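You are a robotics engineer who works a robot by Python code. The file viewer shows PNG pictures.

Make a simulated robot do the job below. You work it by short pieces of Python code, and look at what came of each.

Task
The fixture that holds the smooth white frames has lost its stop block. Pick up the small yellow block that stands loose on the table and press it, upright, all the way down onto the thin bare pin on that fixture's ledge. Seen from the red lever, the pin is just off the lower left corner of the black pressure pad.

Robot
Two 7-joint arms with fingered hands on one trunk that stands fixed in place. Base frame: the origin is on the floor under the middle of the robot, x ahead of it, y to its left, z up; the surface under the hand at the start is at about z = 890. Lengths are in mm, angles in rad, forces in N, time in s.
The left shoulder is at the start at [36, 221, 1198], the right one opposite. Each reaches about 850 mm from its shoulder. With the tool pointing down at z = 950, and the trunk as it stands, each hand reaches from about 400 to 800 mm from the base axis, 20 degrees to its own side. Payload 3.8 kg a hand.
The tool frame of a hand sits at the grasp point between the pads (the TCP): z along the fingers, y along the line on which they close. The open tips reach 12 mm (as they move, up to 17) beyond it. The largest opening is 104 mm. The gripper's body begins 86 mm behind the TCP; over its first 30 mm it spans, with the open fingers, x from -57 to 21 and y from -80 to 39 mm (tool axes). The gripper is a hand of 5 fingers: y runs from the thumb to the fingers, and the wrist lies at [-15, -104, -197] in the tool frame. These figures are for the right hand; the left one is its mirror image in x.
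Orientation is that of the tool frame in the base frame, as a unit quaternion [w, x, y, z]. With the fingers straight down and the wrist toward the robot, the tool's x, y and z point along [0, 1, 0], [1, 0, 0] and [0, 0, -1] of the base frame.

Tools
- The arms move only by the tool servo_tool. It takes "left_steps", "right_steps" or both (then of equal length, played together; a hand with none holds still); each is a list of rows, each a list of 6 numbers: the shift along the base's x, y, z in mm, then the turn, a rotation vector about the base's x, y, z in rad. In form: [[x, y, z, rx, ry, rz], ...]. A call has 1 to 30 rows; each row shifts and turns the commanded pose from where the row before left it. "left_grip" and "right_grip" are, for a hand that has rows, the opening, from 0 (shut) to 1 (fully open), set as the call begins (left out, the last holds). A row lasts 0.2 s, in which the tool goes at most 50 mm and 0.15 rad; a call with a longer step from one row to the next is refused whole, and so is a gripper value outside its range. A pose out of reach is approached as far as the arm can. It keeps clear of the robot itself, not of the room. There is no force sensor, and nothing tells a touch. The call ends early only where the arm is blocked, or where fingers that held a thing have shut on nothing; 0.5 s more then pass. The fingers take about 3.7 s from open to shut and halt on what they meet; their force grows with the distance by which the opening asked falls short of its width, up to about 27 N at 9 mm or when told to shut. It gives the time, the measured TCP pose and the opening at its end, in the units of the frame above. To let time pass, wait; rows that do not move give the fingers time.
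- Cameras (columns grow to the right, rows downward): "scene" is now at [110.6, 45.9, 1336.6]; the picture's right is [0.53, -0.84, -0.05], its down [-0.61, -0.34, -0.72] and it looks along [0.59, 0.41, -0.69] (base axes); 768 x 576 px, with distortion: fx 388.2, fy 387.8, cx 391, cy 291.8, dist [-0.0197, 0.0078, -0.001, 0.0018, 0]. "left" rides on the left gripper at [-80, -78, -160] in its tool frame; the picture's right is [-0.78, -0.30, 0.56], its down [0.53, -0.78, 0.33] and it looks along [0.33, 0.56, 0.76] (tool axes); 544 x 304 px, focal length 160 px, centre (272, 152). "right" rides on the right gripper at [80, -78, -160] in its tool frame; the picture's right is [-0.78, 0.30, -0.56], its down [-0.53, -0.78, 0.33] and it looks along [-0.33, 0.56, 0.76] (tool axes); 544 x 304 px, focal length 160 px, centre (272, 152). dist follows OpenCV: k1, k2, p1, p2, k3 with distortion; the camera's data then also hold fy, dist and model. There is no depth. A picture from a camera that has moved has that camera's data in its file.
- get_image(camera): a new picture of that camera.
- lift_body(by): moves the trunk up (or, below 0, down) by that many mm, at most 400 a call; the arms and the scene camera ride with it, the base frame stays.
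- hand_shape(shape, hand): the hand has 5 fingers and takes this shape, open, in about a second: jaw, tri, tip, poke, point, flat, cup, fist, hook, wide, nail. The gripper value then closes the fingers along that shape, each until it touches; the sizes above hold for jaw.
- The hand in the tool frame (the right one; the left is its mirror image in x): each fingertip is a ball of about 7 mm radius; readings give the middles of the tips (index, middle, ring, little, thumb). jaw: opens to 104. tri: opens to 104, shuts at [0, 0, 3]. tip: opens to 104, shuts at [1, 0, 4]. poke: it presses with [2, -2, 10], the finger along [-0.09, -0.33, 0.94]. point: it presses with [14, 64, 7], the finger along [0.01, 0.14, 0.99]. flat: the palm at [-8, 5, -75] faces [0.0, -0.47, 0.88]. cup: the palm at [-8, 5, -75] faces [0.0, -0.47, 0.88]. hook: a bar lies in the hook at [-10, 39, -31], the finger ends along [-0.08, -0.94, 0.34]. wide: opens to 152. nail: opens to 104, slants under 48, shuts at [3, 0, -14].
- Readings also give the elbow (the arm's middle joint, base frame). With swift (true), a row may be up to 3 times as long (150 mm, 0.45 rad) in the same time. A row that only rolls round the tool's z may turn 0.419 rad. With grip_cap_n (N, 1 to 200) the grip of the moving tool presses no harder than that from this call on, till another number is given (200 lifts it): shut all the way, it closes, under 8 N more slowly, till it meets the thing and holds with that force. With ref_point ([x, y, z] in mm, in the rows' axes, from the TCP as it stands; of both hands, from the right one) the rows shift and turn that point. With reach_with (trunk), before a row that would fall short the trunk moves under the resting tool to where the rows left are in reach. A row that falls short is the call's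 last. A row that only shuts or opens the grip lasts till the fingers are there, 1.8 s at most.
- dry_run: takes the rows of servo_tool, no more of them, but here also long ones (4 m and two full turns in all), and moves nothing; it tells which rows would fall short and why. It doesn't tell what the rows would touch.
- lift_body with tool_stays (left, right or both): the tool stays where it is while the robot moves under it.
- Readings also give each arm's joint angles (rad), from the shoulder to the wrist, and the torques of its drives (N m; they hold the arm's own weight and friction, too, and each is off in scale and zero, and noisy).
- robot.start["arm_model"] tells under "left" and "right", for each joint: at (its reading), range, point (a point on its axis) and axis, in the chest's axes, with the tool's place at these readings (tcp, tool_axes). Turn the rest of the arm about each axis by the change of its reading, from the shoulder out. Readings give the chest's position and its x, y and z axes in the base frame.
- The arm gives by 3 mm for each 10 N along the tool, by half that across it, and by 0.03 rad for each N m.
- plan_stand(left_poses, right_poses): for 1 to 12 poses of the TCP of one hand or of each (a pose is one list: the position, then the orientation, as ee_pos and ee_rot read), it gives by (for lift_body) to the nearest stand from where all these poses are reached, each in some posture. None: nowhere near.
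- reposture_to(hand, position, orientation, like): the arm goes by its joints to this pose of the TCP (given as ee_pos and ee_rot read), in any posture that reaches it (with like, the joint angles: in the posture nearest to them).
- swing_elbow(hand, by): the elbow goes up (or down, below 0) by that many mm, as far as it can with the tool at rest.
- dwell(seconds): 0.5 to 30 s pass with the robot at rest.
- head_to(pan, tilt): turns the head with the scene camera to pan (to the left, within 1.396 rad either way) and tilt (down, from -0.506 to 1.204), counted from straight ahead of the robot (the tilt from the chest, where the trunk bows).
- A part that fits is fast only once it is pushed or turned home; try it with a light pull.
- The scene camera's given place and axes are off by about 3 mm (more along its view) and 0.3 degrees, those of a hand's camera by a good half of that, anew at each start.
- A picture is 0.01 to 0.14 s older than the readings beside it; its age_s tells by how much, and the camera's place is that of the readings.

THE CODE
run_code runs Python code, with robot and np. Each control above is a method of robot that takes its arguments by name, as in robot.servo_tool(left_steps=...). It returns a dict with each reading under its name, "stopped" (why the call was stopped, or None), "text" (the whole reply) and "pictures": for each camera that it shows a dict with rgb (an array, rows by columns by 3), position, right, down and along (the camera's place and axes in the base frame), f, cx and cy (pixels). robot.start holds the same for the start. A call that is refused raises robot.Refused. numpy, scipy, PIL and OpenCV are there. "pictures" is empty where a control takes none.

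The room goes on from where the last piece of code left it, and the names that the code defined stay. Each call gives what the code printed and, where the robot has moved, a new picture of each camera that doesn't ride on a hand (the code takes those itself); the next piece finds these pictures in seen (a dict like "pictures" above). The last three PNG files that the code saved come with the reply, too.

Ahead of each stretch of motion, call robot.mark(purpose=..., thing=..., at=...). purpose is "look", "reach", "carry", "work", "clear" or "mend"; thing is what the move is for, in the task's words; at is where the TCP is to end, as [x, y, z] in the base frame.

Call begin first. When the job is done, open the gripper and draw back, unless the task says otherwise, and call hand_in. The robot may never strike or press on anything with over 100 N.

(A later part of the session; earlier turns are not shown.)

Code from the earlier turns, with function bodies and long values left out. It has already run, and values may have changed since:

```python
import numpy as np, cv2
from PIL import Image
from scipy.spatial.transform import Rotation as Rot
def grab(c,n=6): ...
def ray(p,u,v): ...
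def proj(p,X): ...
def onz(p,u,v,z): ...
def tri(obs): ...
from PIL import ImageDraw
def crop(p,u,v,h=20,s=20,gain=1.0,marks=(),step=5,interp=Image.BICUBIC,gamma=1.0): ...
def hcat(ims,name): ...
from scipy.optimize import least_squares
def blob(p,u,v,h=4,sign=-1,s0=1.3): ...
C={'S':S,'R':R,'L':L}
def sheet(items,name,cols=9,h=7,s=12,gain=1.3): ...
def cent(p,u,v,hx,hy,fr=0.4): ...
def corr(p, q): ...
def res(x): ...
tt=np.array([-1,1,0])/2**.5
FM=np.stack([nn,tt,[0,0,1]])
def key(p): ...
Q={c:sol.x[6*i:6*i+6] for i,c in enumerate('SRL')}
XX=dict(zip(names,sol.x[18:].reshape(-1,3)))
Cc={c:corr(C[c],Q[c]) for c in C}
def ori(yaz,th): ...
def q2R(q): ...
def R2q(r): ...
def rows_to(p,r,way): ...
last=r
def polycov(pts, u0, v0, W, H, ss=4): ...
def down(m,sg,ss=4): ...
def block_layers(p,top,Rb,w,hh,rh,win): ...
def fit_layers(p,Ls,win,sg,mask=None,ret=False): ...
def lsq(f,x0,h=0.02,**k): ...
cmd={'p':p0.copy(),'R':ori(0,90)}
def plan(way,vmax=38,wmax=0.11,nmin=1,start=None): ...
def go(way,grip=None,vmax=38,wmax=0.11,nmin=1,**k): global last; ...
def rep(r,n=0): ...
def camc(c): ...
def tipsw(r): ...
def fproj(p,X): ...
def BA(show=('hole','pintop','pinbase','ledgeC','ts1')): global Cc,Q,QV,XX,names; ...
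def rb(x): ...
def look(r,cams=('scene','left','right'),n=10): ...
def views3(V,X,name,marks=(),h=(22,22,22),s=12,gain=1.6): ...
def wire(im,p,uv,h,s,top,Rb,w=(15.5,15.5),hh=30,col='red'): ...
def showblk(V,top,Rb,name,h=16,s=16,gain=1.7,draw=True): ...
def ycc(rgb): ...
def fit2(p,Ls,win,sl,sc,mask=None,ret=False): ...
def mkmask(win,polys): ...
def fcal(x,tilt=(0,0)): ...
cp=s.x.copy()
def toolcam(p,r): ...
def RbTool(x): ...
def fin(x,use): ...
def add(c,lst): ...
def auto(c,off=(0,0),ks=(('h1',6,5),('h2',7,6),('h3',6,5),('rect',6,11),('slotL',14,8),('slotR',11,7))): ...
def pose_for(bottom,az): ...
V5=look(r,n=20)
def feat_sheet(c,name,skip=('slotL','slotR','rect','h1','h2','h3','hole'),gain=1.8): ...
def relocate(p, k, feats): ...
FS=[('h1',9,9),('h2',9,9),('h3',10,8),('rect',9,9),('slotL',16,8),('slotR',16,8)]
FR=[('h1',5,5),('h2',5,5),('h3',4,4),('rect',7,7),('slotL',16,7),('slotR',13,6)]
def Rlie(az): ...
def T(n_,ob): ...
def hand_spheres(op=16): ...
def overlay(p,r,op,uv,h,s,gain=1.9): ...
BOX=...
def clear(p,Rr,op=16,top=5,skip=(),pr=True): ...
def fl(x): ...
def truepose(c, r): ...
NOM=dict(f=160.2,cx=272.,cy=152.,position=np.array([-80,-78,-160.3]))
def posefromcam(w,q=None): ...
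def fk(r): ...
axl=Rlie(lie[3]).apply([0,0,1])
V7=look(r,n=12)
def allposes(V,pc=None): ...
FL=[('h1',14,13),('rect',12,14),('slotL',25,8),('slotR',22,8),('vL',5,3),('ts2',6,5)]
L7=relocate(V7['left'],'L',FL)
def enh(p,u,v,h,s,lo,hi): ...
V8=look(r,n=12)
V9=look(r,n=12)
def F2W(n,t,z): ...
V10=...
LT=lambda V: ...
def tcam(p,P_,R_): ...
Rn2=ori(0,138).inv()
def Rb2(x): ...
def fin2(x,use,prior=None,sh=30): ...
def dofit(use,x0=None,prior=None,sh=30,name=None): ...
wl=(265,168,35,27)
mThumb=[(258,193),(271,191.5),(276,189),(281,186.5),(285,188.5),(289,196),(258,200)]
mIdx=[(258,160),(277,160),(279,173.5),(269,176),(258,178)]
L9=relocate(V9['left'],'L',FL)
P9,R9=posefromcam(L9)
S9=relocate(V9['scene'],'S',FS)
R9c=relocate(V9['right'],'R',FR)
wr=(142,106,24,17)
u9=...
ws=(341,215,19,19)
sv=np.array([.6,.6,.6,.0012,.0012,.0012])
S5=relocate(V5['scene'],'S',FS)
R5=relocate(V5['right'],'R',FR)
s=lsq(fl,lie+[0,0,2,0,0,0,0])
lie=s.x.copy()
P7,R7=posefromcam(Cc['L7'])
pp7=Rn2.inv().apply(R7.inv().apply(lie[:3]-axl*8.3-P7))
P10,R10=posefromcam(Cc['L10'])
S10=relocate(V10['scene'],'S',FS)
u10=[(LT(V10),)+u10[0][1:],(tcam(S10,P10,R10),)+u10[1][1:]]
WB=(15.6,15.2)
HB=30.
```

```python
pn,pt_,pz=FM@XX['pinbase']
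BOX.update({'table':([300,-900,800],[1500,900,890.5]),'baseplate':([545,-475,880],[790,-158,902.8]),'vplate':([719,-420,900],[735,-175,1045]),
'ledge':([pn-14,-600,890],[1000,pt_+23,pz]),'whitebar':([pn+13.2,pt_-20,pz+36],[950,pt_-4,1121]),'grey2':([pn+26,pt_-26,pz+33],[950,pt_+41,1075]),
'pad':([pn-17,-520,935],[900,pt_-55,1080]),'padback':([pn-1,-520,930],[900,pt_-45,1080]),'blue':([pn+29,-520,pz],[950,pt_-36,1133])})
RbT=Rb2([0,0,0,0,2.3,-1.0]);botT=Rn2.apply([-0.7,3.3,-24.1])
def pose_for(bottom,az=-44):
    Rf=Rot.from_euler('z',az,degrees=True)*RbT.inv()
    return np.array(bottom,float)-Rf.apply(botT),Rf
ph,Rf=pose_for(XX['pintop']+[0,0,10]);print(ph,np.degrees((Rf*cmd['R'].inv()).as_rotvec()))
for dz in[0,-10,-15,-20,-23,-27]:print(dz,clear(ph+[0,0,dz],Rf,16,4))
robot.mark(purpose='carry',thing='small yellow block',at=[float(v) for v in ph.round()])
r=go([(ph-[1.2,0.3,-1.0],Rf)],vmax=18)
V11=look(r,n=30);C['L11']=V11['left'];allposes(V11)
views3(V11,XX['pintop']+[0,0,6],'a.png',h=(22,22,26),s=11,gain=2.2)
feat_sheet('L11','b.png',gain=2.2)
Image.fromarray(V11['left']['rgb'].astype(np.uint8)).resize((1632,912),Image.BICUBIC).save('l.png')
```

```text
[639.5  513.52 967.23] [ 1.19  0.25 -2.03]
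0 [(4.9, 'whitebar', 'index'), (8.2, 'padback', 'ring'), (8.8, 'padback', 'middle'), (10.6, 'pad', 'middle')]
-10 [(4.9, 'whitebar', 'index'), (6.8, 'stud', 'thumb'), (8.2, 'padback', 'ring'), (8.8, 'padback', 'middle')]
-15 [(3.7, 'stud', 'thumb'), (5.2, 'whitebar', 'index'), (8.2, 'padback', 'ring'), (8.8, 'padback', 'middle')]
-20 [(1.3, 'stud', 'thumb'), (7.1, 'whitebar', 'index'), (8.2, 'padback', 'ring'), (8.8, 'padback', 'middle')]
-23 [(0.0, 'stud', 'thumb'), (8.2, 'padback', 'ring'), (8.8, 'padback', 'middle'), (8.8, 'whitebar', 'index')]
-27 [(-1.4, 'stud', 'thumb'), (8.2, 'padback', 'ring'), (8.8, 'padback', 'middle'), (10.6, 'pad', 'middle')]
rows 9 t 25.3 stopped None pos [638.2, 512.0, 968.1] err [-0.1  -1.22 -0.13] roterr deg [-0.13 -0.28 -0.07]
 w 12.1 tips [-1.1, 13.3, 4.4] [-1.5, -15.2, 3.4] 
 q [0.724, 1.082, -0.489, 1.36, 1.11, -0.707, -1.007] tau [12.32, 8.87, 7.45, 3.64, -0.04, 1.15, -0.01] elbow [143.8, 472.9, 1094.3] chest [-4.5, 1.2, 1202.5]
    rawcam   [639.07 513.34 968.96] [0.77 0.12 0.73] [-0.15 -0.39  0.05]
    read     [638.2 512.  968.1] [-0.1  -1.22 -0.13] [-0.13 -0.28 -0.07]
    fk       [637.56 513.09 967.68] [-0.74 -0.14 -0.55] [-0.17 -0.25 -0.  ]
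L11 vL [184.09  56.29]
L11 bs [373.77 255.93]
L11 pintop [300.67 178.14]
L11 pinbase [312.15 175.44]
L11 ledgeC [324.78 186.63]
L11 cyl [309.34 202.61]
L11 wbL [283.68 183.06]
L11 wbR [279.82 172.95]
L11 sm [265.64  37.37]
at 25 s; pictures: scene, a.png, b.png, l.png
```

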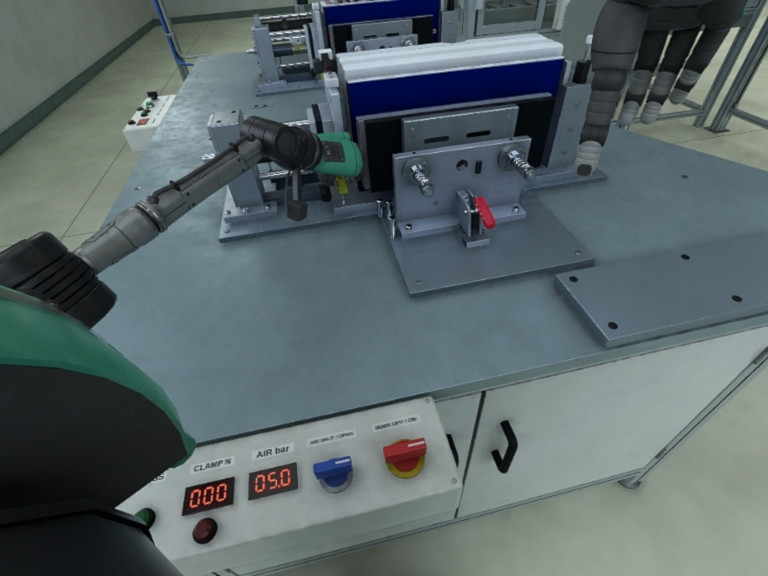

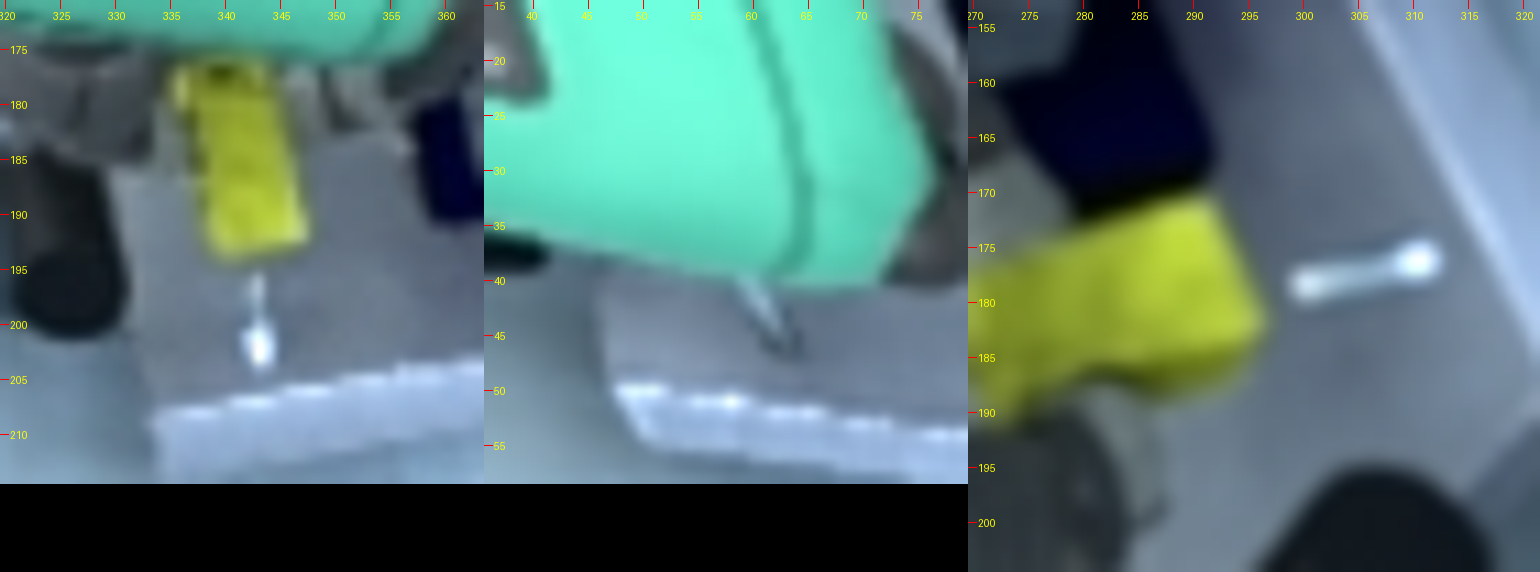

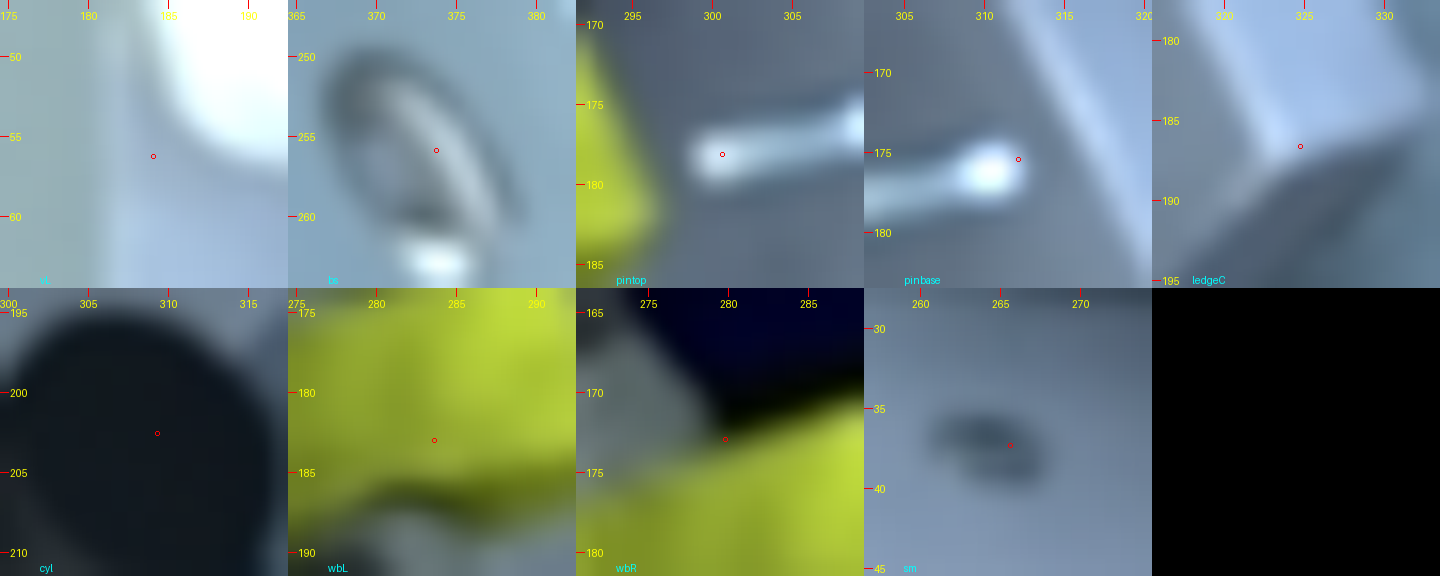

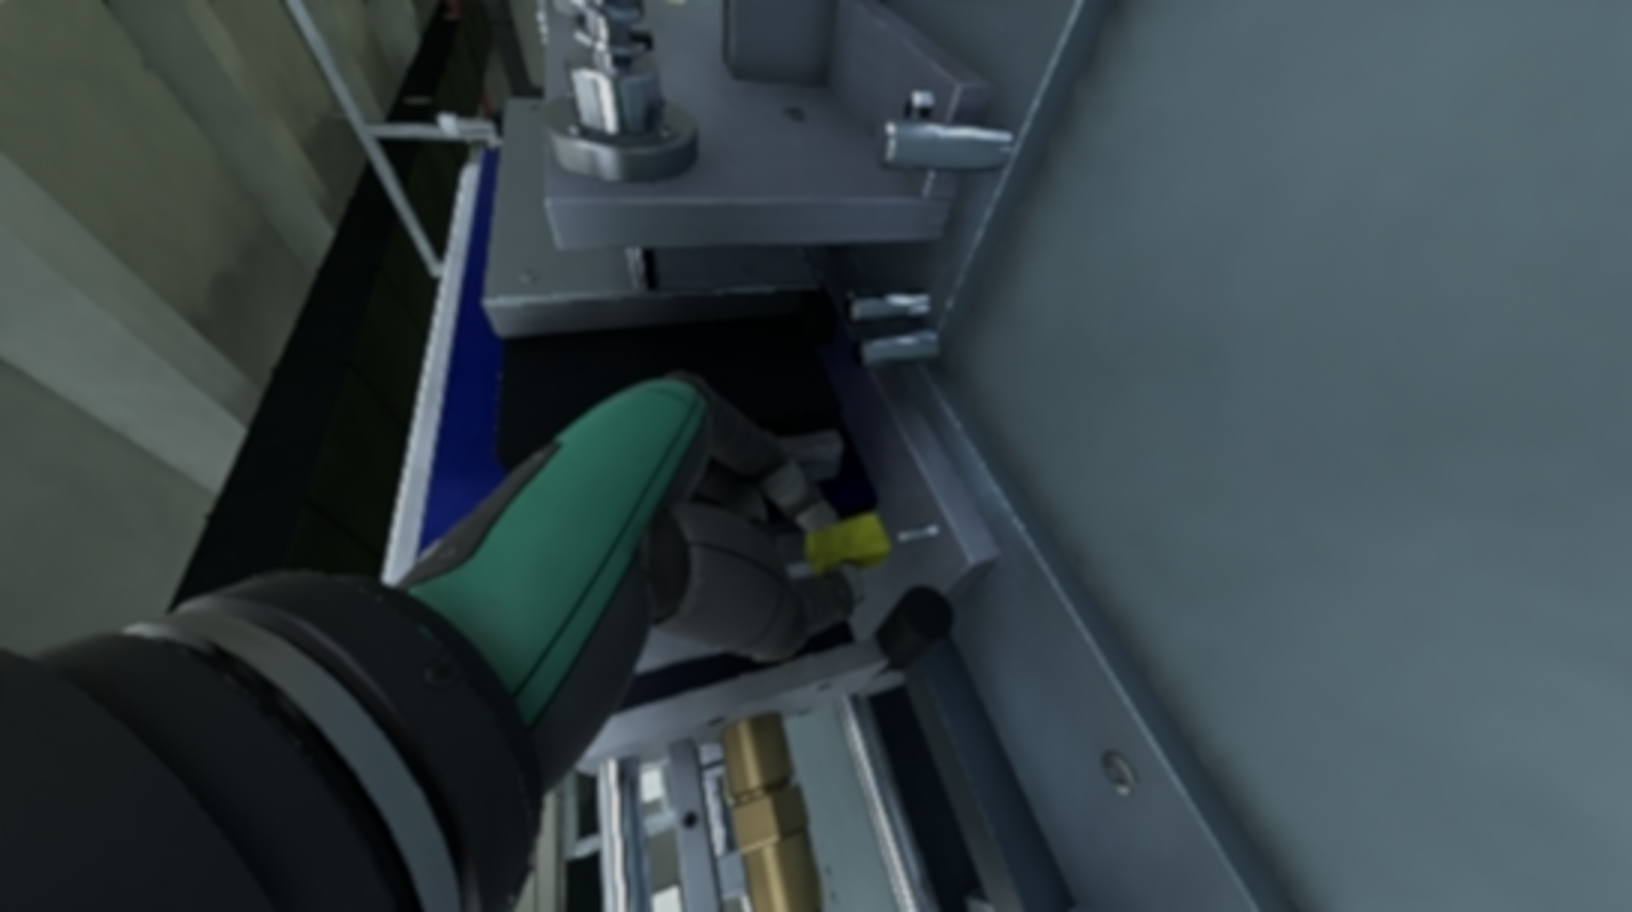

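```python
C['S11']=grab('scene',12)
add('L11',[('bs',(372.7,257.0),.5),('pintop',(299.7,178.5),.4),('pinbase',(311.0,176.1),.4),('ledgeC',(323.6,188.0),.5),('cyl',(308.5,203.3),.5),('sm',(264.3,37.6),.4)])
auto('S11',ks=FS+[('ts2',7,4)])
add('S11',[('pintop',(342.6,195.7),.6),('pinbase',(343.3,203.0),.5),('cyl',(325.7,197.0),.4),('ledgeC',(333.3,208.5),.5)])
BA(show=('pintop','pinbase'));allposes(V11,Cc['L11'])
from scipy.ndimage import map_coordinates
import matplotlib;matplotlib.use('Agg');import matplotlib.pyplot as plt
def rect(p,X,us,zs):
    d=X-p['position'];az=np.arctan2(d[1],d[0]);e=np.array([np.sin(az),-np.cos(az),0])
    U,Z=np.meshgrid(us,zs);uv=fproj(p,X+np.outer(U.ravel(),e)+np.outer(Z.ravel(),[0,0,1]))
    im=np.stack([map_coordinates(p['rgb'][...,k],[uv[:,1],uv[:,0]],order=3) for k in range(3)],1).reshape(U.shape+(3,))
    return im,e,np.degrees(az)
us=np.arange(-22,22.01,.1);zs=np.arange(50,-24.01,-.1)
def align(cams,name,zr=(9,13,17,21,30,36),gain=2.2):
    fig,ax=plt.subplots(2,len(cams),figsize=(7*len(cams),14),gridspec_kw={'height_ratios':[2.4,1]},squeeze=False)
    for j,p in enumerate(cams):
        im,e,az=rect(p,XX['pintop'],us,zs);Y,Cb=ycc(im)
        ax[0,j].imshow(np.clip(im*gain/255,0,1),extent=(us[0],us[-1],zs[-1],zs[0]));ax[0,j].axvline(0,c='r',lw=.5);ax[0,j].set_title('az %.1f'%az)
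        for z in zr:
            m=abs(zs-z)<2;pr=-Cb[m].mean(0);ax[1,j].plot(us,pr,label=str(z))
        for z in(-3,-8,-14):ax[1,j].plot(us,(Y[abs(zs-z)<2].mean(0)-50)/3,'--',label=str(z))
        ax[1,j].grid();ax[1,j].legend();ax[1,j].set_xticks(range(-20,21,2))
    plt.tight_layout();plt.savefig(name,dpi=90);plt.close()
align([Cc['L11'],Cc['S11']],'a.png')
P11,R11=posefromcam(Cc['L11'])
ws=(334,181,18,14);wl2=(265,167,33,27)
mL=mkmask(wl2,[[(258,192),(272,192),(276,189.5),(281,186.5),(285,188.5),(288,196),(258,200)],[(258,160),(277,160),(279,173),(269,176.5),(258,178)],[(290,160),(296,160),(294,170),(291,169.5)]])
u11=[(LT(V11),wl2,mL,2),(tcam(Cc['S11'],P11,R11),ws,None,0)]
print('pin in hand frame',Rn2.inv().apply(R11.inv().apply(XX['pintop']+[0,0,10]-P11)),'up',Rn2.inv().apply(R11.inv().apply([0,0,1]))*57.3)
dofit(u11[:1],prior=2.7);dofit(u11,sh=200);x11=dofit(u11,prior=2.7,name='b.png')
```

```text
S11 rect [-0.16  0.31]
S11 slotL [ 0.36 -0.11]
S11 slotR [ 0.24 -0.04]
cost 41.833834660544014 dof 283
S [2.19 0.95 6.39] [ 0.04  0.02 -0.09]
R [ 1.4  -0.8  -4.77] [0.03 0.01 0.13]
L [ 0.77 -2.32 -1.26] [-0.02 -0.09  0.05]
 v S [ 0.11  0.11 -0.03] [-0. -0.  0.]
 v R [ 0.17 -0.1  -0.19] [0.   0.   0.02]
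 v L [-0.37 -0.27  0.17] [ 0.05 -0.04 -0.02]
 v L1 [0.14 0.13 0.13] [-0.04  0.06  0.  ]
 v L2 [ 0.58 -0.12  0.3 ] [ 0.02 -0.04  0.01]
 v L4 [-0.45  0.24  0.  ] [-0.01 -0.05 -0.01]
 v L5 [ 0.31  0.13 -0.69] [-0.03  0.02  0.01]
 v L6 [-0.67  0.12  1.  ] [-0.02 -0.01 -0.01]
 v L7 [ 0.1  -0.51 -0.79] [0.04 0.02 0.04]
 v L10 [-0.13  0.36 -0.45] [-0.04  0.   -0.01]
 v L11 [ 0.56 -0.37  0.27] [0.01 0.03 0.  ]
 v S11 [-0.02 -0.07  0.12] [ 0.    0.   -0.01]
pintop [640.27 515.88 933.59] [817.52 -87.96 933.59] sd [1.06 0.6  0.92]
pinbase [640.25 515.91 916.67] [817.53 -87.93 916.67] sd [1.06 0.6  0.95]
    located  [639.18 513.05 968.2 ] [ 0.87 -0.17 -0.03] [-0.16 -0.37  0.04]
    rawcam   [639.07 513.34 968.96] [0.77 0.12 0.73] [-0.15 -0.39  0.05]
    read     [638.2 512.  968.1] [-0.1  -1.22 -0.13] [-0.13 -0.28 -0.07]
    fk       [637.56 513.09 967.68] [-0.74 -0.14 -0.55] [-0.17 -0.25 -0.  ]
Traceback (most recent call last):
  File "code39", line 8, in <module>
    import matplotlib;matplotlib.use('Agg');import matplotlib.pyplot as plt
    ^^^^^^^^^^^^^^^^^
ModuleNotFoundError: No module named 'matplotlib'
at 25 s; pictures: none, as the robot has not moved
```

```python
from scipy.ndimage import map_coordinates
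def rect(p,X,us,zs):
    d=X-p['position'];az=np.arctan2(d[1],d[0]);e=np.array([np.sin(az),-np.cos(az),0])
    U,Z=np.meshgrid(us,zs);uv=fproj(p,X+np.outer(U.ravel(),e)+np.outer(Z.ravel(),[0,0,1]))
    im=np.stack([map_coordinates(p['rgb'][...,k],[uv[:,1],uv[:,0]],order=3) for k in range(3)],1).reshape(U.shape+(3,))
    return im,e,np.degrees(az)
us=np.arange(-20,20.01,.1);zs=np.arange(50,-24.01,-.1)
def align(cams,name,zr=(11,14,17,20,30,36),pz_=(-3,-8,-14),gain=2.2):
    ims=[]
    for p in cams:
        im,e,az=rect(p,XX['pintop'],us,zs);Y,Cb=ycc(im);print('az',round(az,1))
        for a in(im*gain,np.repeat((255-im[...,2:3]*3.2),3,2)):
            I=Image.fromarray(np.clip(a,0,255).astype(np.uint8));d=ImageDraw.Draw(I)
            for z in range(-20,51,5):
                d.text((2,(50-z)*10-5),str(z),fill='red')
                for u in range(-15,16,5):d.ellipse([200+u*10-1,(50-z)*10-1,200+u*10+1,(50-z)*10+1],fill='red' if u==0 else 'blue')
            ims.append(I)
        for z in zr:
            m=abs(zs-z)<1.5;o=[]
            for pr in(-Cb[m].mean(0),-im[m,:,2].mean(0),(-Cb/(Y+8))[m].mean(0)):
                ed=[]
                for sg in(-1,1):
                    inn=pr[abs(us*sg-5.5)<1].mean();out=pr[abs(us*sg-14.5)<1].mean();k=(us*sg>5.5)&(us*sg<14.5)
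                    ed.append(sg*(5.5+((pr[k]-out)/(inn-out)).sum()*.1))
                o.append('[%.1f %.1f] c %.2f'%(ed[0],ed[1],sum(ed)/2))
            print('  z',z,' | '.join(o))
        for z in pz_:
            pr=Y[abs(zs-z)<2].mean(0);k=abs(us)<5;w=np.clip(pr[k]-(pr[k].max()+pr[k].min())/2,0,None);print('  pin',z,round((w*us[k]).sum()/w.sum(),2),'width',(w>0).sum()/10)
    hcat(ims,name)
align([Cc['L11'],Cc['S11']],'a.png')
P11,R11=posefromcam(Cc['L11'])
ws=(334,181,18,14);wl2=(265,167,33,27)
mL=mkmask(wl2,[[(258,192),(272,192),(276,189.5),(281,186.5),(285,188.5),(288,196),(258,200)],[(258,160),(277,160),(279,173),(269,176.5),(258,178)],[(290,160),(296,160),(294,170),(291,169.5)]])
u11=[(LT(V11),wl2,mL,2),(tcam(Cc['S11'],P11,R11),ws,None,0)]
print('pin in hand frame',Rn2.inv().apply(R11.inv().apply(XX['pintop']+[0,0,10]-P11)),'up',Rn2.inv().apply(R11.inv().apply([0,0,1]))*57.3)
dofit(u11[:1],prior=2.3);dofit(u11,sh=200);x11=dofit(u11,prior=2.3,name='b.png')
```

```text
az 22.8
  z 11 [-8.1 12.1] c 1.97 | [-8.1 14.9] c 3.36 | [-8.2 11.6] c 1.73
  z 14 [-8.5 12.4] c 1.96 | [-8.5 13.9] c 2.74 | [-8.4 12.0] c 1.75
  z 17 [-8.5 12.1] c 1.80 | [-8.6 12.5] c 1.98 | [-8.4 13.4] c 2.48
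  z 20 [-8.3 11.9] c 1.80 | [-8.5 12.6] c 2.06 | [-8.2 13.1] c 2.47
  z 30 [-7.2 10.8] c 1.78 | [-6.1 10.7] c 2.28 | [-7.5 11.0] c 1.79
  z 36 [-7.3 10.3] c 1.51 | [-9.2 10.1] c 0.45 | [-7.7 10.3] c 1.30
  pin -3 0.22 width 3.5
  pin -8 -0.09 width 3.3
  pin -14 -0.1 width 3.5
az 41.8
  z 11 [-8.0 10.3] c 1.16 | [-9.1 9.1] c 0.00 | [-8.2 10.5] c 1.15
  z 14 [-7.9 10.1] c 1.08 | [-8.9 9.7] c 0.35 | [-8.2 10.4] c 1.11
  z 17 [-8.0 10.0] c 1.01 | [-8.6 9.7] c 0.55 | [-8.1 10.3] c 1.08
  z 20 [-8.0 9.9] c 0.99 | [-7.9 9.5] c 0.80 | [-8.1 10.2] c 1.05
  z 30 [-8.0 9.5] c 0.77 | [13.3 10.4] c 11.85 | [-8.5 10.0] c 0.72
  z 36 [-9.2 9.2] c -0.04 | [-2.6 9.8] c 3.60 | [-9.4 9.3] c -0.07
  pin -3 0.43 width 3.3
  pin -8 0.08 width 3.1
  pin -14 -0.49 width 4.4
pin in hand frame [ -0.91   3.72 -24.5 ] up [-0.63 -2.16 57.26]
[ 0.07  2.3  -3.01 -5.08  3.02 -4.54 -0.    0.  ] rms 2.98 sd [0.2  0.04 0.13 1.85 1.61 0.73] bottom [  1.79   3.44 -24.61]
[ 0.08  2.3  -2.92 -4.98  1.67 -3.67 -0.   -0.   -0.01 -0.01] rms 2.98 sd [0.44 0.89 0.33 1.72 1.72 0.74] bottom [  1.47   2.93 -24.56]
[ 0.03  2.3  -2.95 -3.92  1.69 -3.67  0.   -0.   -0.12 -0.06] rms 2.98 sd [0.18 0.04 0.12 1.49 1.49 0.6 ] bottom [  1.42   2.94 -24.6 ]
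at 25 s; pictures: a.png, b.png
```

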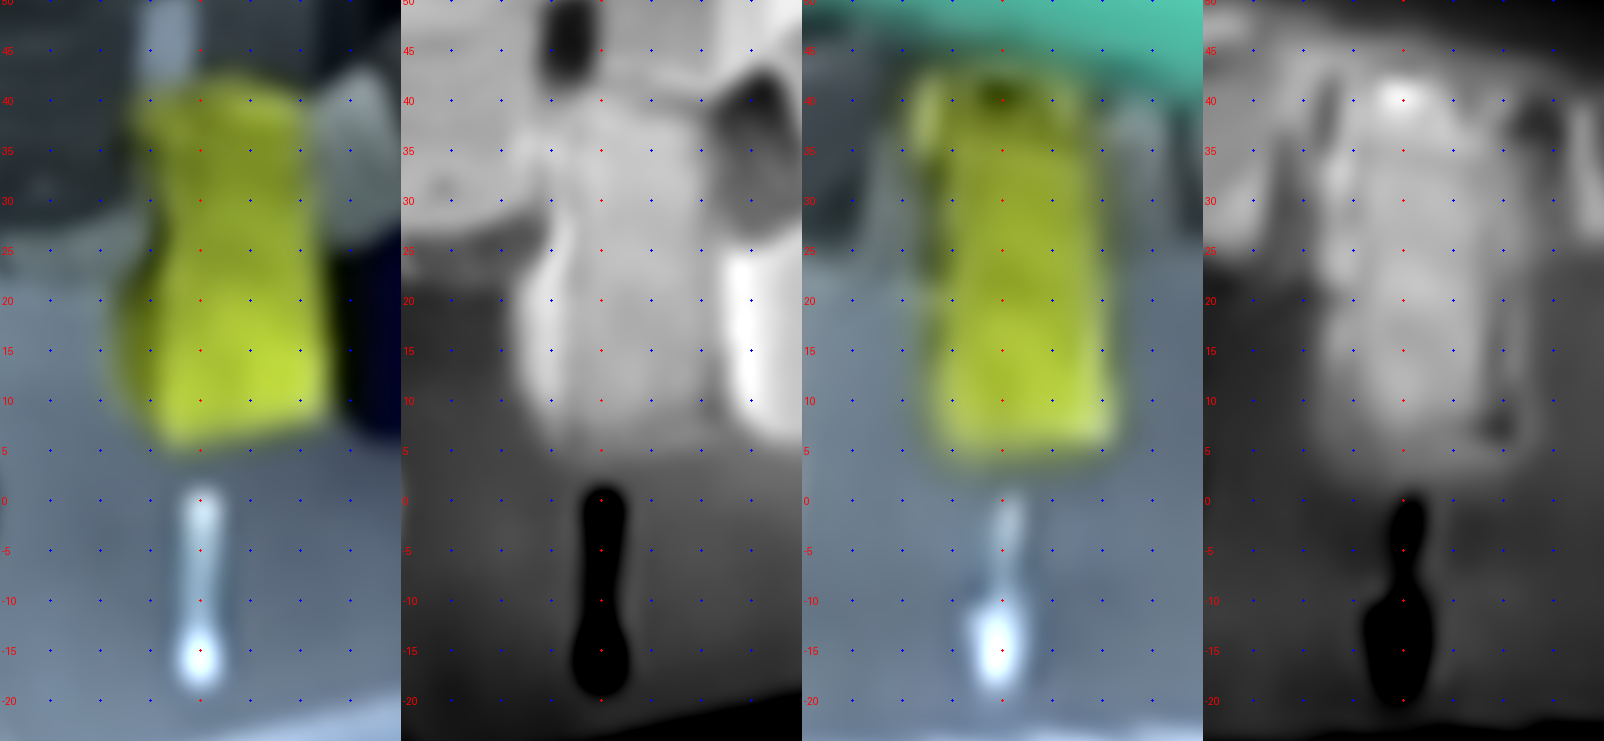

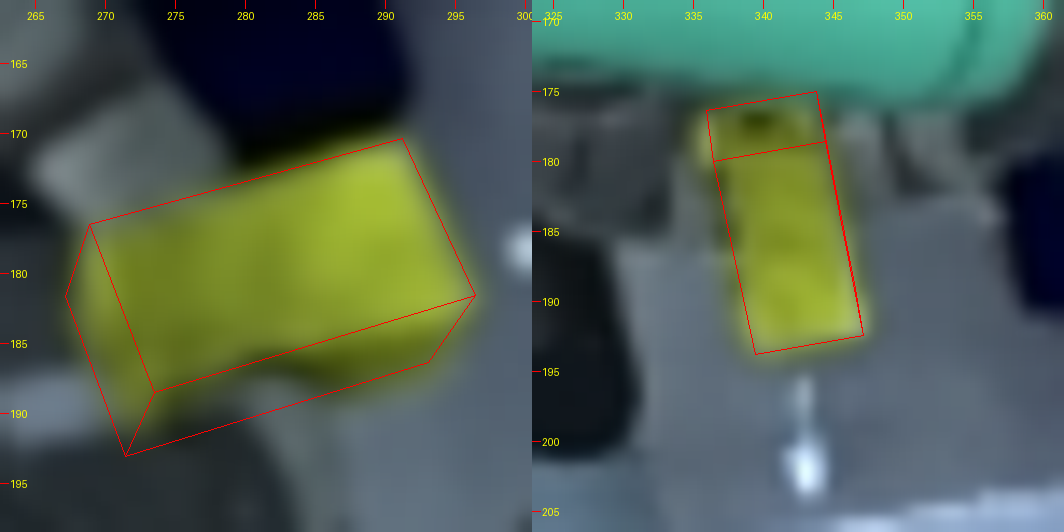

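```python
RbT=Rb2([0,0,0,-4,2.0,-3.6]);botT=Rn2.apply([1.3,3.1,-24.6])
def relmove(Pnow,Rnow,bottom,az):
    pt,Rt=pose_for(bottom,az);dR=Rt*Rnow.inv()
    print('dp',FM@(pt-Pnow),'dR',FM@np.degrees(dR.as_rotvec()),clear(pt,Rt,16,3))
    return cmd['p']+pt-Pnow,dR*cmd['R']
w=relmove(P11,R11,XX['pintop']+[0,0,2.6],-47.5)
robot.mark(purpose='carry',thing='small yellow block',at=[float(v) for v in w[0].round()])
r=go([w],vmax=5,nmin=2)
def track(p,ref,X,boxes,k='L',sv_=None):
    # locate a new view by matching patches of a located reference view (patches lie near the 3D points)
    pc=corr(p,Q[k]);ob=[]
    Yr=ycc(ref['rgb'])[0];Yn=ycc(p['rgb'])[0]
    for X,h in boxes:
        uv=fproj(ref,X)[0];yy,xx=np.mgrid[-h:h+1,-h:h+1].astype(float);uu=uv[0]+xx.ravel();vv=uv[1]+yy.ravel()
        a=map_coordinates(Yr,[vv,uu],order=3)
        zc=(X-ref['position'])@ref['along'];W=X+np.outer(xx.ravel(),ref['right'])*zc/ref['f']+np.outer(yy.ravel(),ref['down'])*zc/ref['f']
        q=fproj(pc,W)
        s=least_squares(lambda x:map_coordinates(Yn,[q[:,1]+x[1],q[:,0]+x[0]],order=3)*x[2]+x[3]-a,[0,0,1,0],diff_step=None,loss='soft_l1',f_scale=2)
        ob.append((X,fproj(pc,X)[0]+s.x[:2]))
    s=least_squares(lambda q:np.r_[np.concatenate([(fproj(corr(p,Q[k]+q),X)[0]-uv)/.12 for X,uv in ob]),q/sv],np.zeros(6),x_scale='jac',loss='soft_l1')
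    print('track',k,round(s.cost,1),s.x[:3],np.degrees(s.x[3:]),'res',np.round(s.fun[:-6]*.12,2));return corr(p,Q[k]+s.x)
XP3=tri([(Cc['S'],391.3,216.5),(Cc['R'],118.3,89.5),(Cc['L11'],296,47)])[0]
BL=[(XX['bs'],8),(XX['ledgeC'],6),(XX['cyl']+[0,0,-5],8),(XX['sm'],6),(XP3,8),(XX['pinbase']+[0,0,1],3)]
BS=[(XX['bs'],6),(XX['ledgeC']+[0,0,-4],4),(XX['cyl']+[0,0,-3],6),(XX['h1'],7),(XX['rect'],8),(XX['pinbase']+[0,0,1],2)]
def check(r,zr,pz_,n=30,nopin=False):
    V=look(r,cams=('scene','left'),n=n);V['scene']=grab('scene',10)
    V['Lc']=track(V['left'],Cc['L11'],None,BL[:-1] if nopin else BL);V['Sc']=track(V['scene'],Cc['S11'],None,BS[:-1] if nopin else BS,'S')
    allposes(V,V['Lc']);V['P'],V['R']=posefromcam(V['Lc'])
    align([V['Lc'],V['Sc']],'a.png',zr=zr,pz_=pz_)
    print('pin top in hand frame',Rn2.inv().apply(V['R'].inv().apply(XX['pintop']-V['P'])),'up',Rn2.inv().apply(V['R'].inv().apply([0,0,1]))*57.3)
    return V
V12=check(r,(4,7,10,13),(-9,-14))
def fitblock(V,x0=None):
    Sc=tcam(V['Sc'],V['P'],V['R']);uv=fproj(Sc,botT)[0];ws=(int(uv[0])-9,int(uv[1])-9,18,15)
    pinm=lambda p:[fproj(p,XX['pintop']+d)[0] for d in(tt*4+[0,0,-25],-tt*4+[0,0,-25],-tt*4+[0,0,zb],tt*4+[0,0,zb])]
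    zb=(V['P']+V['R'].apply(botT)-XX['pintop'])[2]-3
    m=mkmask(wl2,[[(258,192),(272,192),(276,189.5),(281,186.5),(285,188.5),(288,196),(258,200)],[(258,160),(277,160),(279,173),(269,176.5),(258,178)],pinm(V['Lc']),
        [fproj(V['Lc'],XX['pintop']+d)[0] for d in(-tt*10+[0,0,4],-tt*40+[0,0,4],-tt*40+[0,0,50],-tt*8+[0,0,50])]])
    u=[(LT(V),wl2,m,2),(Sc,ws,mkmask(ws,[pinm(V['Sc'])]),0)]
    x=dofit(u,x0=x0,prior=2.3,name='b.png');dofit(u,x0=x0,sh=200);return x
x12=fitblock(V12,x11)
hcat([crop(V11['left'],282,182,20,13,2.2),crop(V12['left'],282,182,20,13,2.2)],'c.png')
```

```text
dp [ 0.54  0.92 -7.28] dR [ 2.97 -0.09  0.41] [(4.8, 'whitebar', 'index'), (7.1, 'padback', 'ring'), (8.3, 'padback', 'middle')]
rows 2 t 25.9 stopped None pos [638.1, 514.7, 961.0] err [0.06 0.44 0.06] roterr deg [-0.08  0.09  0.23]
 w 12.1 tips [-1.1, 13.3, 4.4] [-1.5, -15.2, 3.4] 
 q [0.754, 1.063, -0.517, 1.347, 1.049, -0.75, -0.991] tau [13.26, 8.23, 7.2, 3.25, -0.07, 0.96, -0.02] elbow [152.1, 470.2, 1096.4] chest [-4.4, 1.1, 1202.5]
track L 16.4 [-0.97  0.9   0.76] [ 0.05 -0.08 -0.12] res [-0.06 -0.07 -0.05  0.26  0.07  0.11 -0.4  -0.05  0.02  0.05  0.51 -0.6 ]
track S 10.5 [ 0.04 -0.05 -0.27] [ 0.01 -0.02  0.  ] res [-1.26 -0.01  0.02  0.03  0.1   0.04  0.01 -0.02  0.03  0.03 -0.02 -0.1 ]
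    located  [638.68 513.94 961.31] [ 0.64 -0.32  0.37] [-0.04 -0.05  0.14]
    rawcam   [637.64 513.23 960.36] [-0.4  -1.03 -0.58] [0.08 0.04 0.16]
    read     [638.1 514.7 961. ] [0.06 0.44 0.06] [-0.08  0.09  0.23]
    fk       [637.5  514.04 960.86] [-0.54 -0.21 -0.08] [0.   0.04 0.05]
az 24.0
  z 4 [-9.1 10.0] c 0.40 | [-11.2 8.4] c -1.37 | [-10.1 10.6] c 0.25
  z 7 [-9.6 10.0] c 0.20 | [-12.1 -11.9] c -11.98 | [-10.7 10.8] c 0.04
  z 10 [-9.5 9.8] c 0.15 | [-11.8 13.8] c 1.02 | [-10.5 10.9] c 0.21
  z 13 [-9.1 9.8] c 0.35 | [-11.6 13.9] c 1.11 | [-10.2 10.8] c 0.29
  pin -9 -0.44 width 3.2
  pin -14 -0.64 width 3.4
az 41.8
  z 4 [-9.2 8.7] c -0.23 | [-10.8 9.7] c -0.52 | [-9.8 9.3] c -0.25
  z 7 [-9.2 8.7] c -0.26 | [-10.7 9.5] c -0.62 | [-9.8 9.2] c -0.29
  z 10 [-9.1 8.7] c -0.24 | [-10.6 9.4] c -0.62 | [-9.7 9.1] c -0.28
  z 13 [-9.0 8.7] c -0.16 | [-11.2 8.9] c -1.13 | [-9.7 9.1] c -0.32
  pin -9 -0.18 width 3.9
  pin -14 -0.48 width 4.2
pin top in hand frame [  1.71   3.54 -27.55] up [-3.9  -2.14 57.13]
[-0.85  2.3  -3.02 -0.95  2.59 -4.63  0.   -0.   -0.05 -0.2 ] rms 2.35 sd [0.28 0.04 0.18 1.4  1.89 0.72] bottom [  0.9    3.28 -24.63]
[-0.53  3.7  -3.41 -1.14 -0.4  -4.21  0.   -0.   -0.01 -0.01] rms 2.35 sd [0.35 0.86 0.31 1.32 2.22 0.75] bottom [  1.07   3.55 -25.05]
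at 26 s; pictures: scene, a.png, b.png, c.png
```

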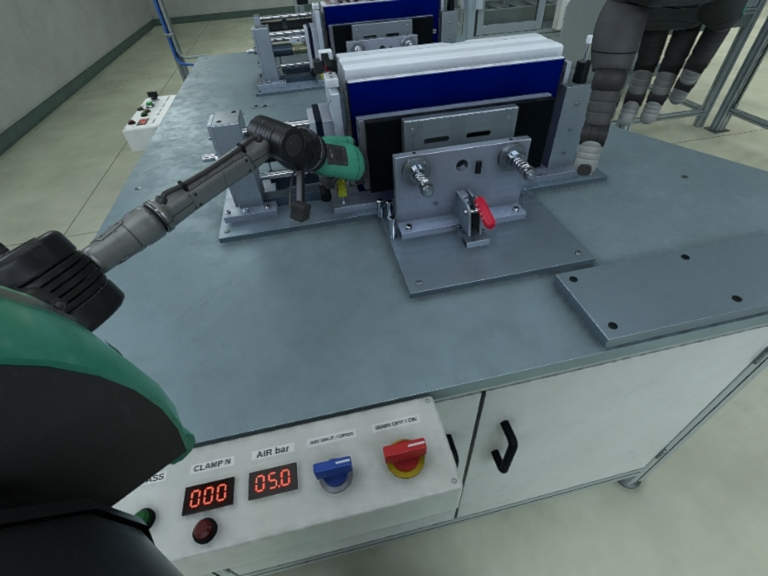

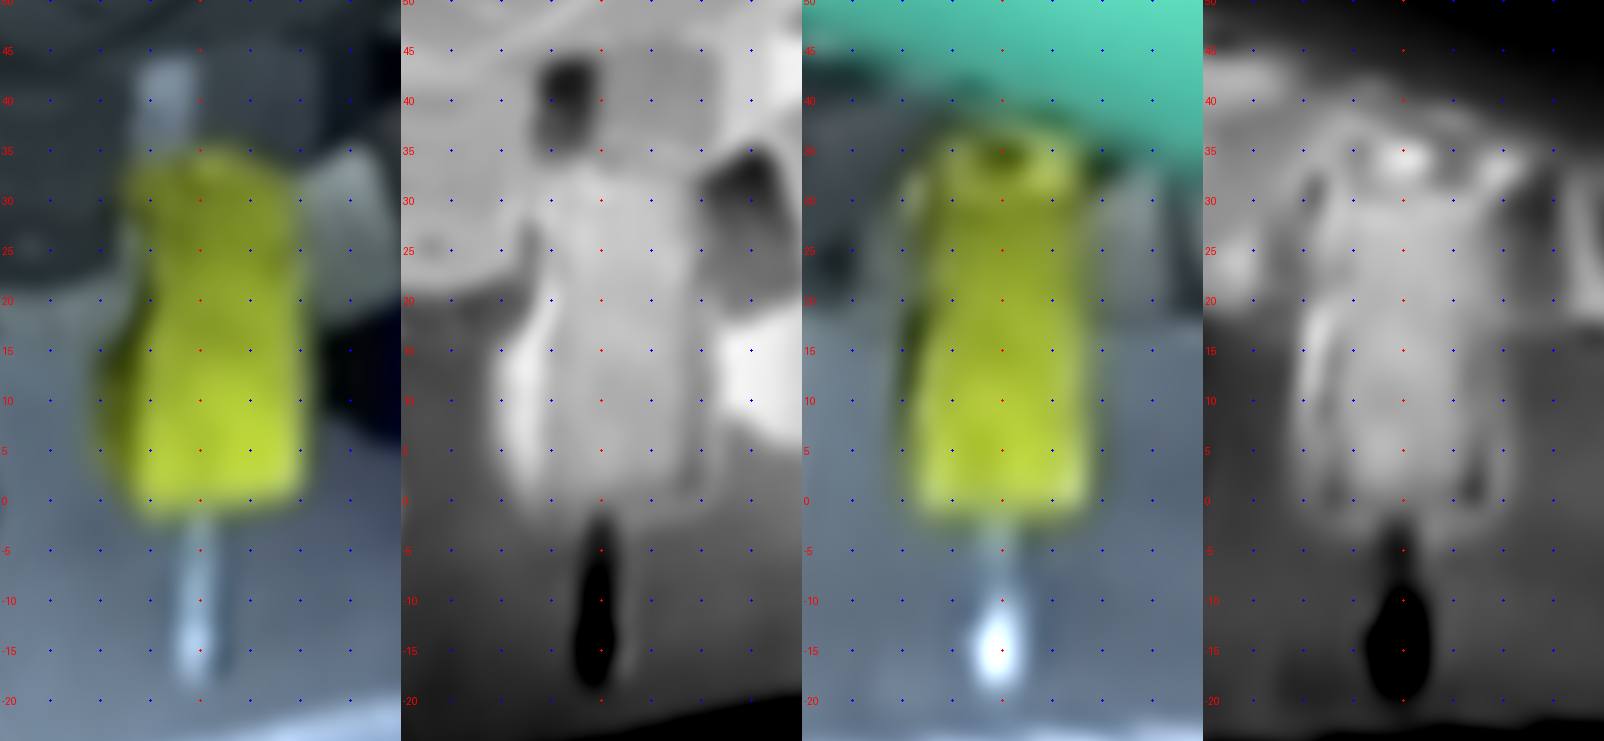

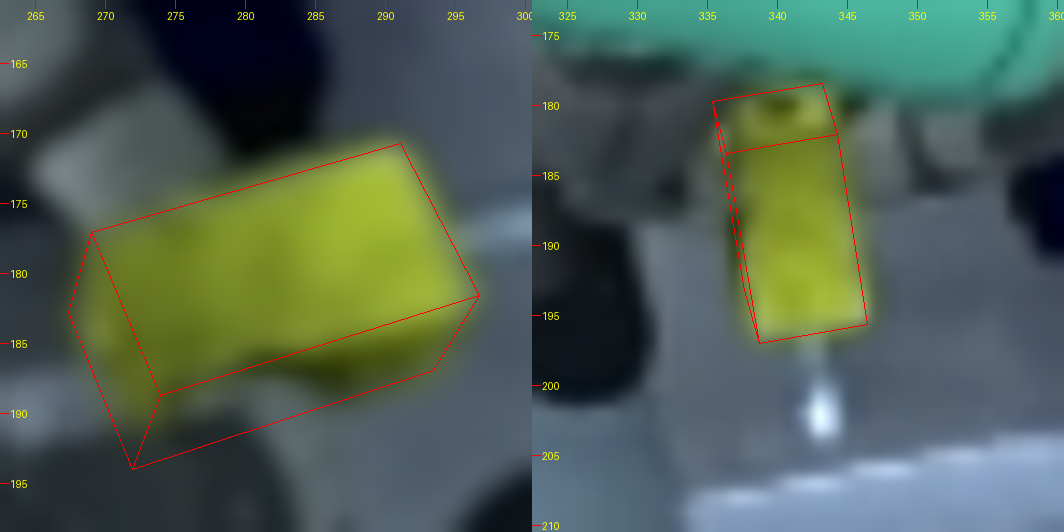

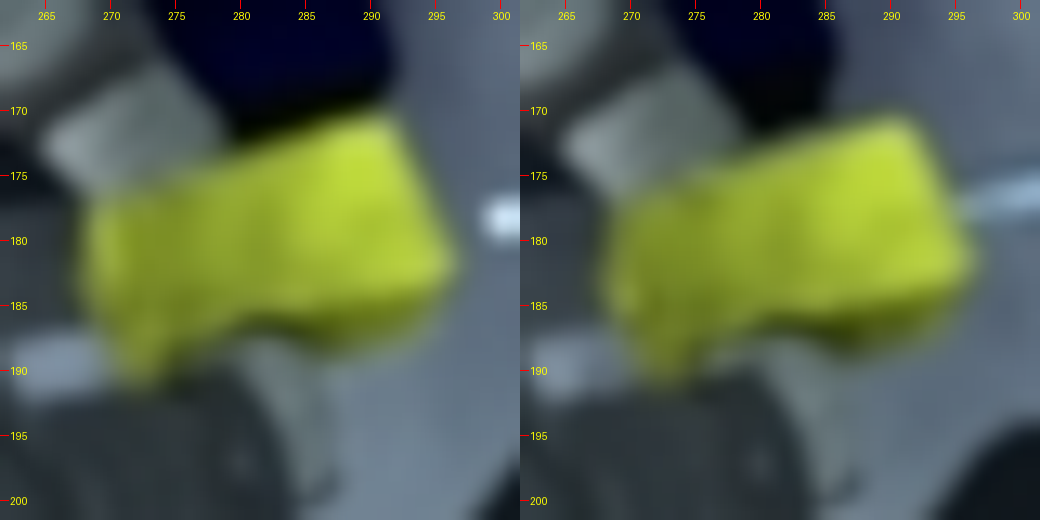

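```python
robot.mark(purpose='work',thing='small yellow block onto the thin bare pin',at=[639,514,945])
r=go([(cmd['p']+[0,0,-6],cmd['R'])],vmax=2)
V13=check(r,(-2,1,4,7),(-14,))
hcat([crop(V12['left'],282,182,20,13,2.2),crop(V13['left'],282,182,20,13,2.2)],'c.png')
```

```text
rows 4 t 27.2 stopped None pos [638.2, 513.1, 955.3] err [ 0.16 -1.16  0.36] roterr deg [-0.08  0.09  0.23]
 w 12.1 tips [-1.1, 13.3, 4.4] [-1.5, -15.2, 3.4] 
 q [0.745, 1.058, -0.518, 1.34, 1.045, -0.738, -0.991] tau [12.47, 8.64, 7.52, 3.82, -0.06, 1.11, 0.02] elbow [149.8, 468.2, 1091.2] chest [-4.5, 1.2, 1202.5]
track L 6.7 [-0.13 -0.18 -1.02] [ 0.04 -0.04 -0.07] res [ 0.   -0.44 -0.06  0.04  0.13  0.18 -0.01 -0.05 -0.02 -0.03 -0.01  0.12]
track S 28.4 [-0.04 -0.12  0.18] [ 0.02 -0.    0.02] res [ 2.71 -0.82 -0.07  0.03 -0.07  0.08  0.03  0.   -0.06  0.03  0.02 -0.02]
    located  [639.01 513.82 954.92] [ 0.97 -0.44 -0.02] [0.02 0.   0.07]
    rawcam   [639.8  514.37 954.45] [ 1.76  0.12 -0.49] [0.1  0.05 0.1 ]
    read     [638.2 513.1 955.3] [ 0.16 -1.16  0.36] [-0.08  0.09  0.23]
    fk       [637.23 514.62 954.35] [-0.8   0.36 -0.59] [-0.04  0.08  0.18]
az 24.0
  z -2 [-8.7 10.2] c 0.73 | [-11.5 9.0] c -1.23 | [-9.8 10.7] c 0.48
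  z 1 [-9.1 10.2] c 0.56 | [-11.9 9.6] c -1.13 | [-10.3 10.8] c 0.25
  z 4 [-9.0 10.0] c 0.50 | [-11.6 9.7] c -0.95 | [-10.1 10.7] c 0.30
  z 7 [-8.7 9.9] c 0.63 | [-11.3 22.8] c 5.74 | [-9.7 10.9] c 0.56
  pin -14 0.17 width 3.0
az 41.8
  z -2 [-8.8 9.0] c 0.11 | [-10.2 10.1] c -0.06 | [-9.3 9.7] c 0.16
  z 1 [-8.8 9.0] c 0.11 | [-10.6 10.3] c -0.13 | [-9.3 9.6] c 0.14
  z 4 [-8.7 8.9] c 0.14 | [-10.9 10.8] c -0.05 | [-9.3 9.6] c 0.14
  z 7 [-8.5 9.0] c 0.24 | [-10.8 10.5] c -0.15 | [-9.2 9.6] c 0.21
  pin -14 -0.6 width 3.9
pin top in hand frame [  0.98   3.16 -21.21] up [-3.99 -2.13 57.12]
at 27 s; pictures: scene, a.png, c.png
```

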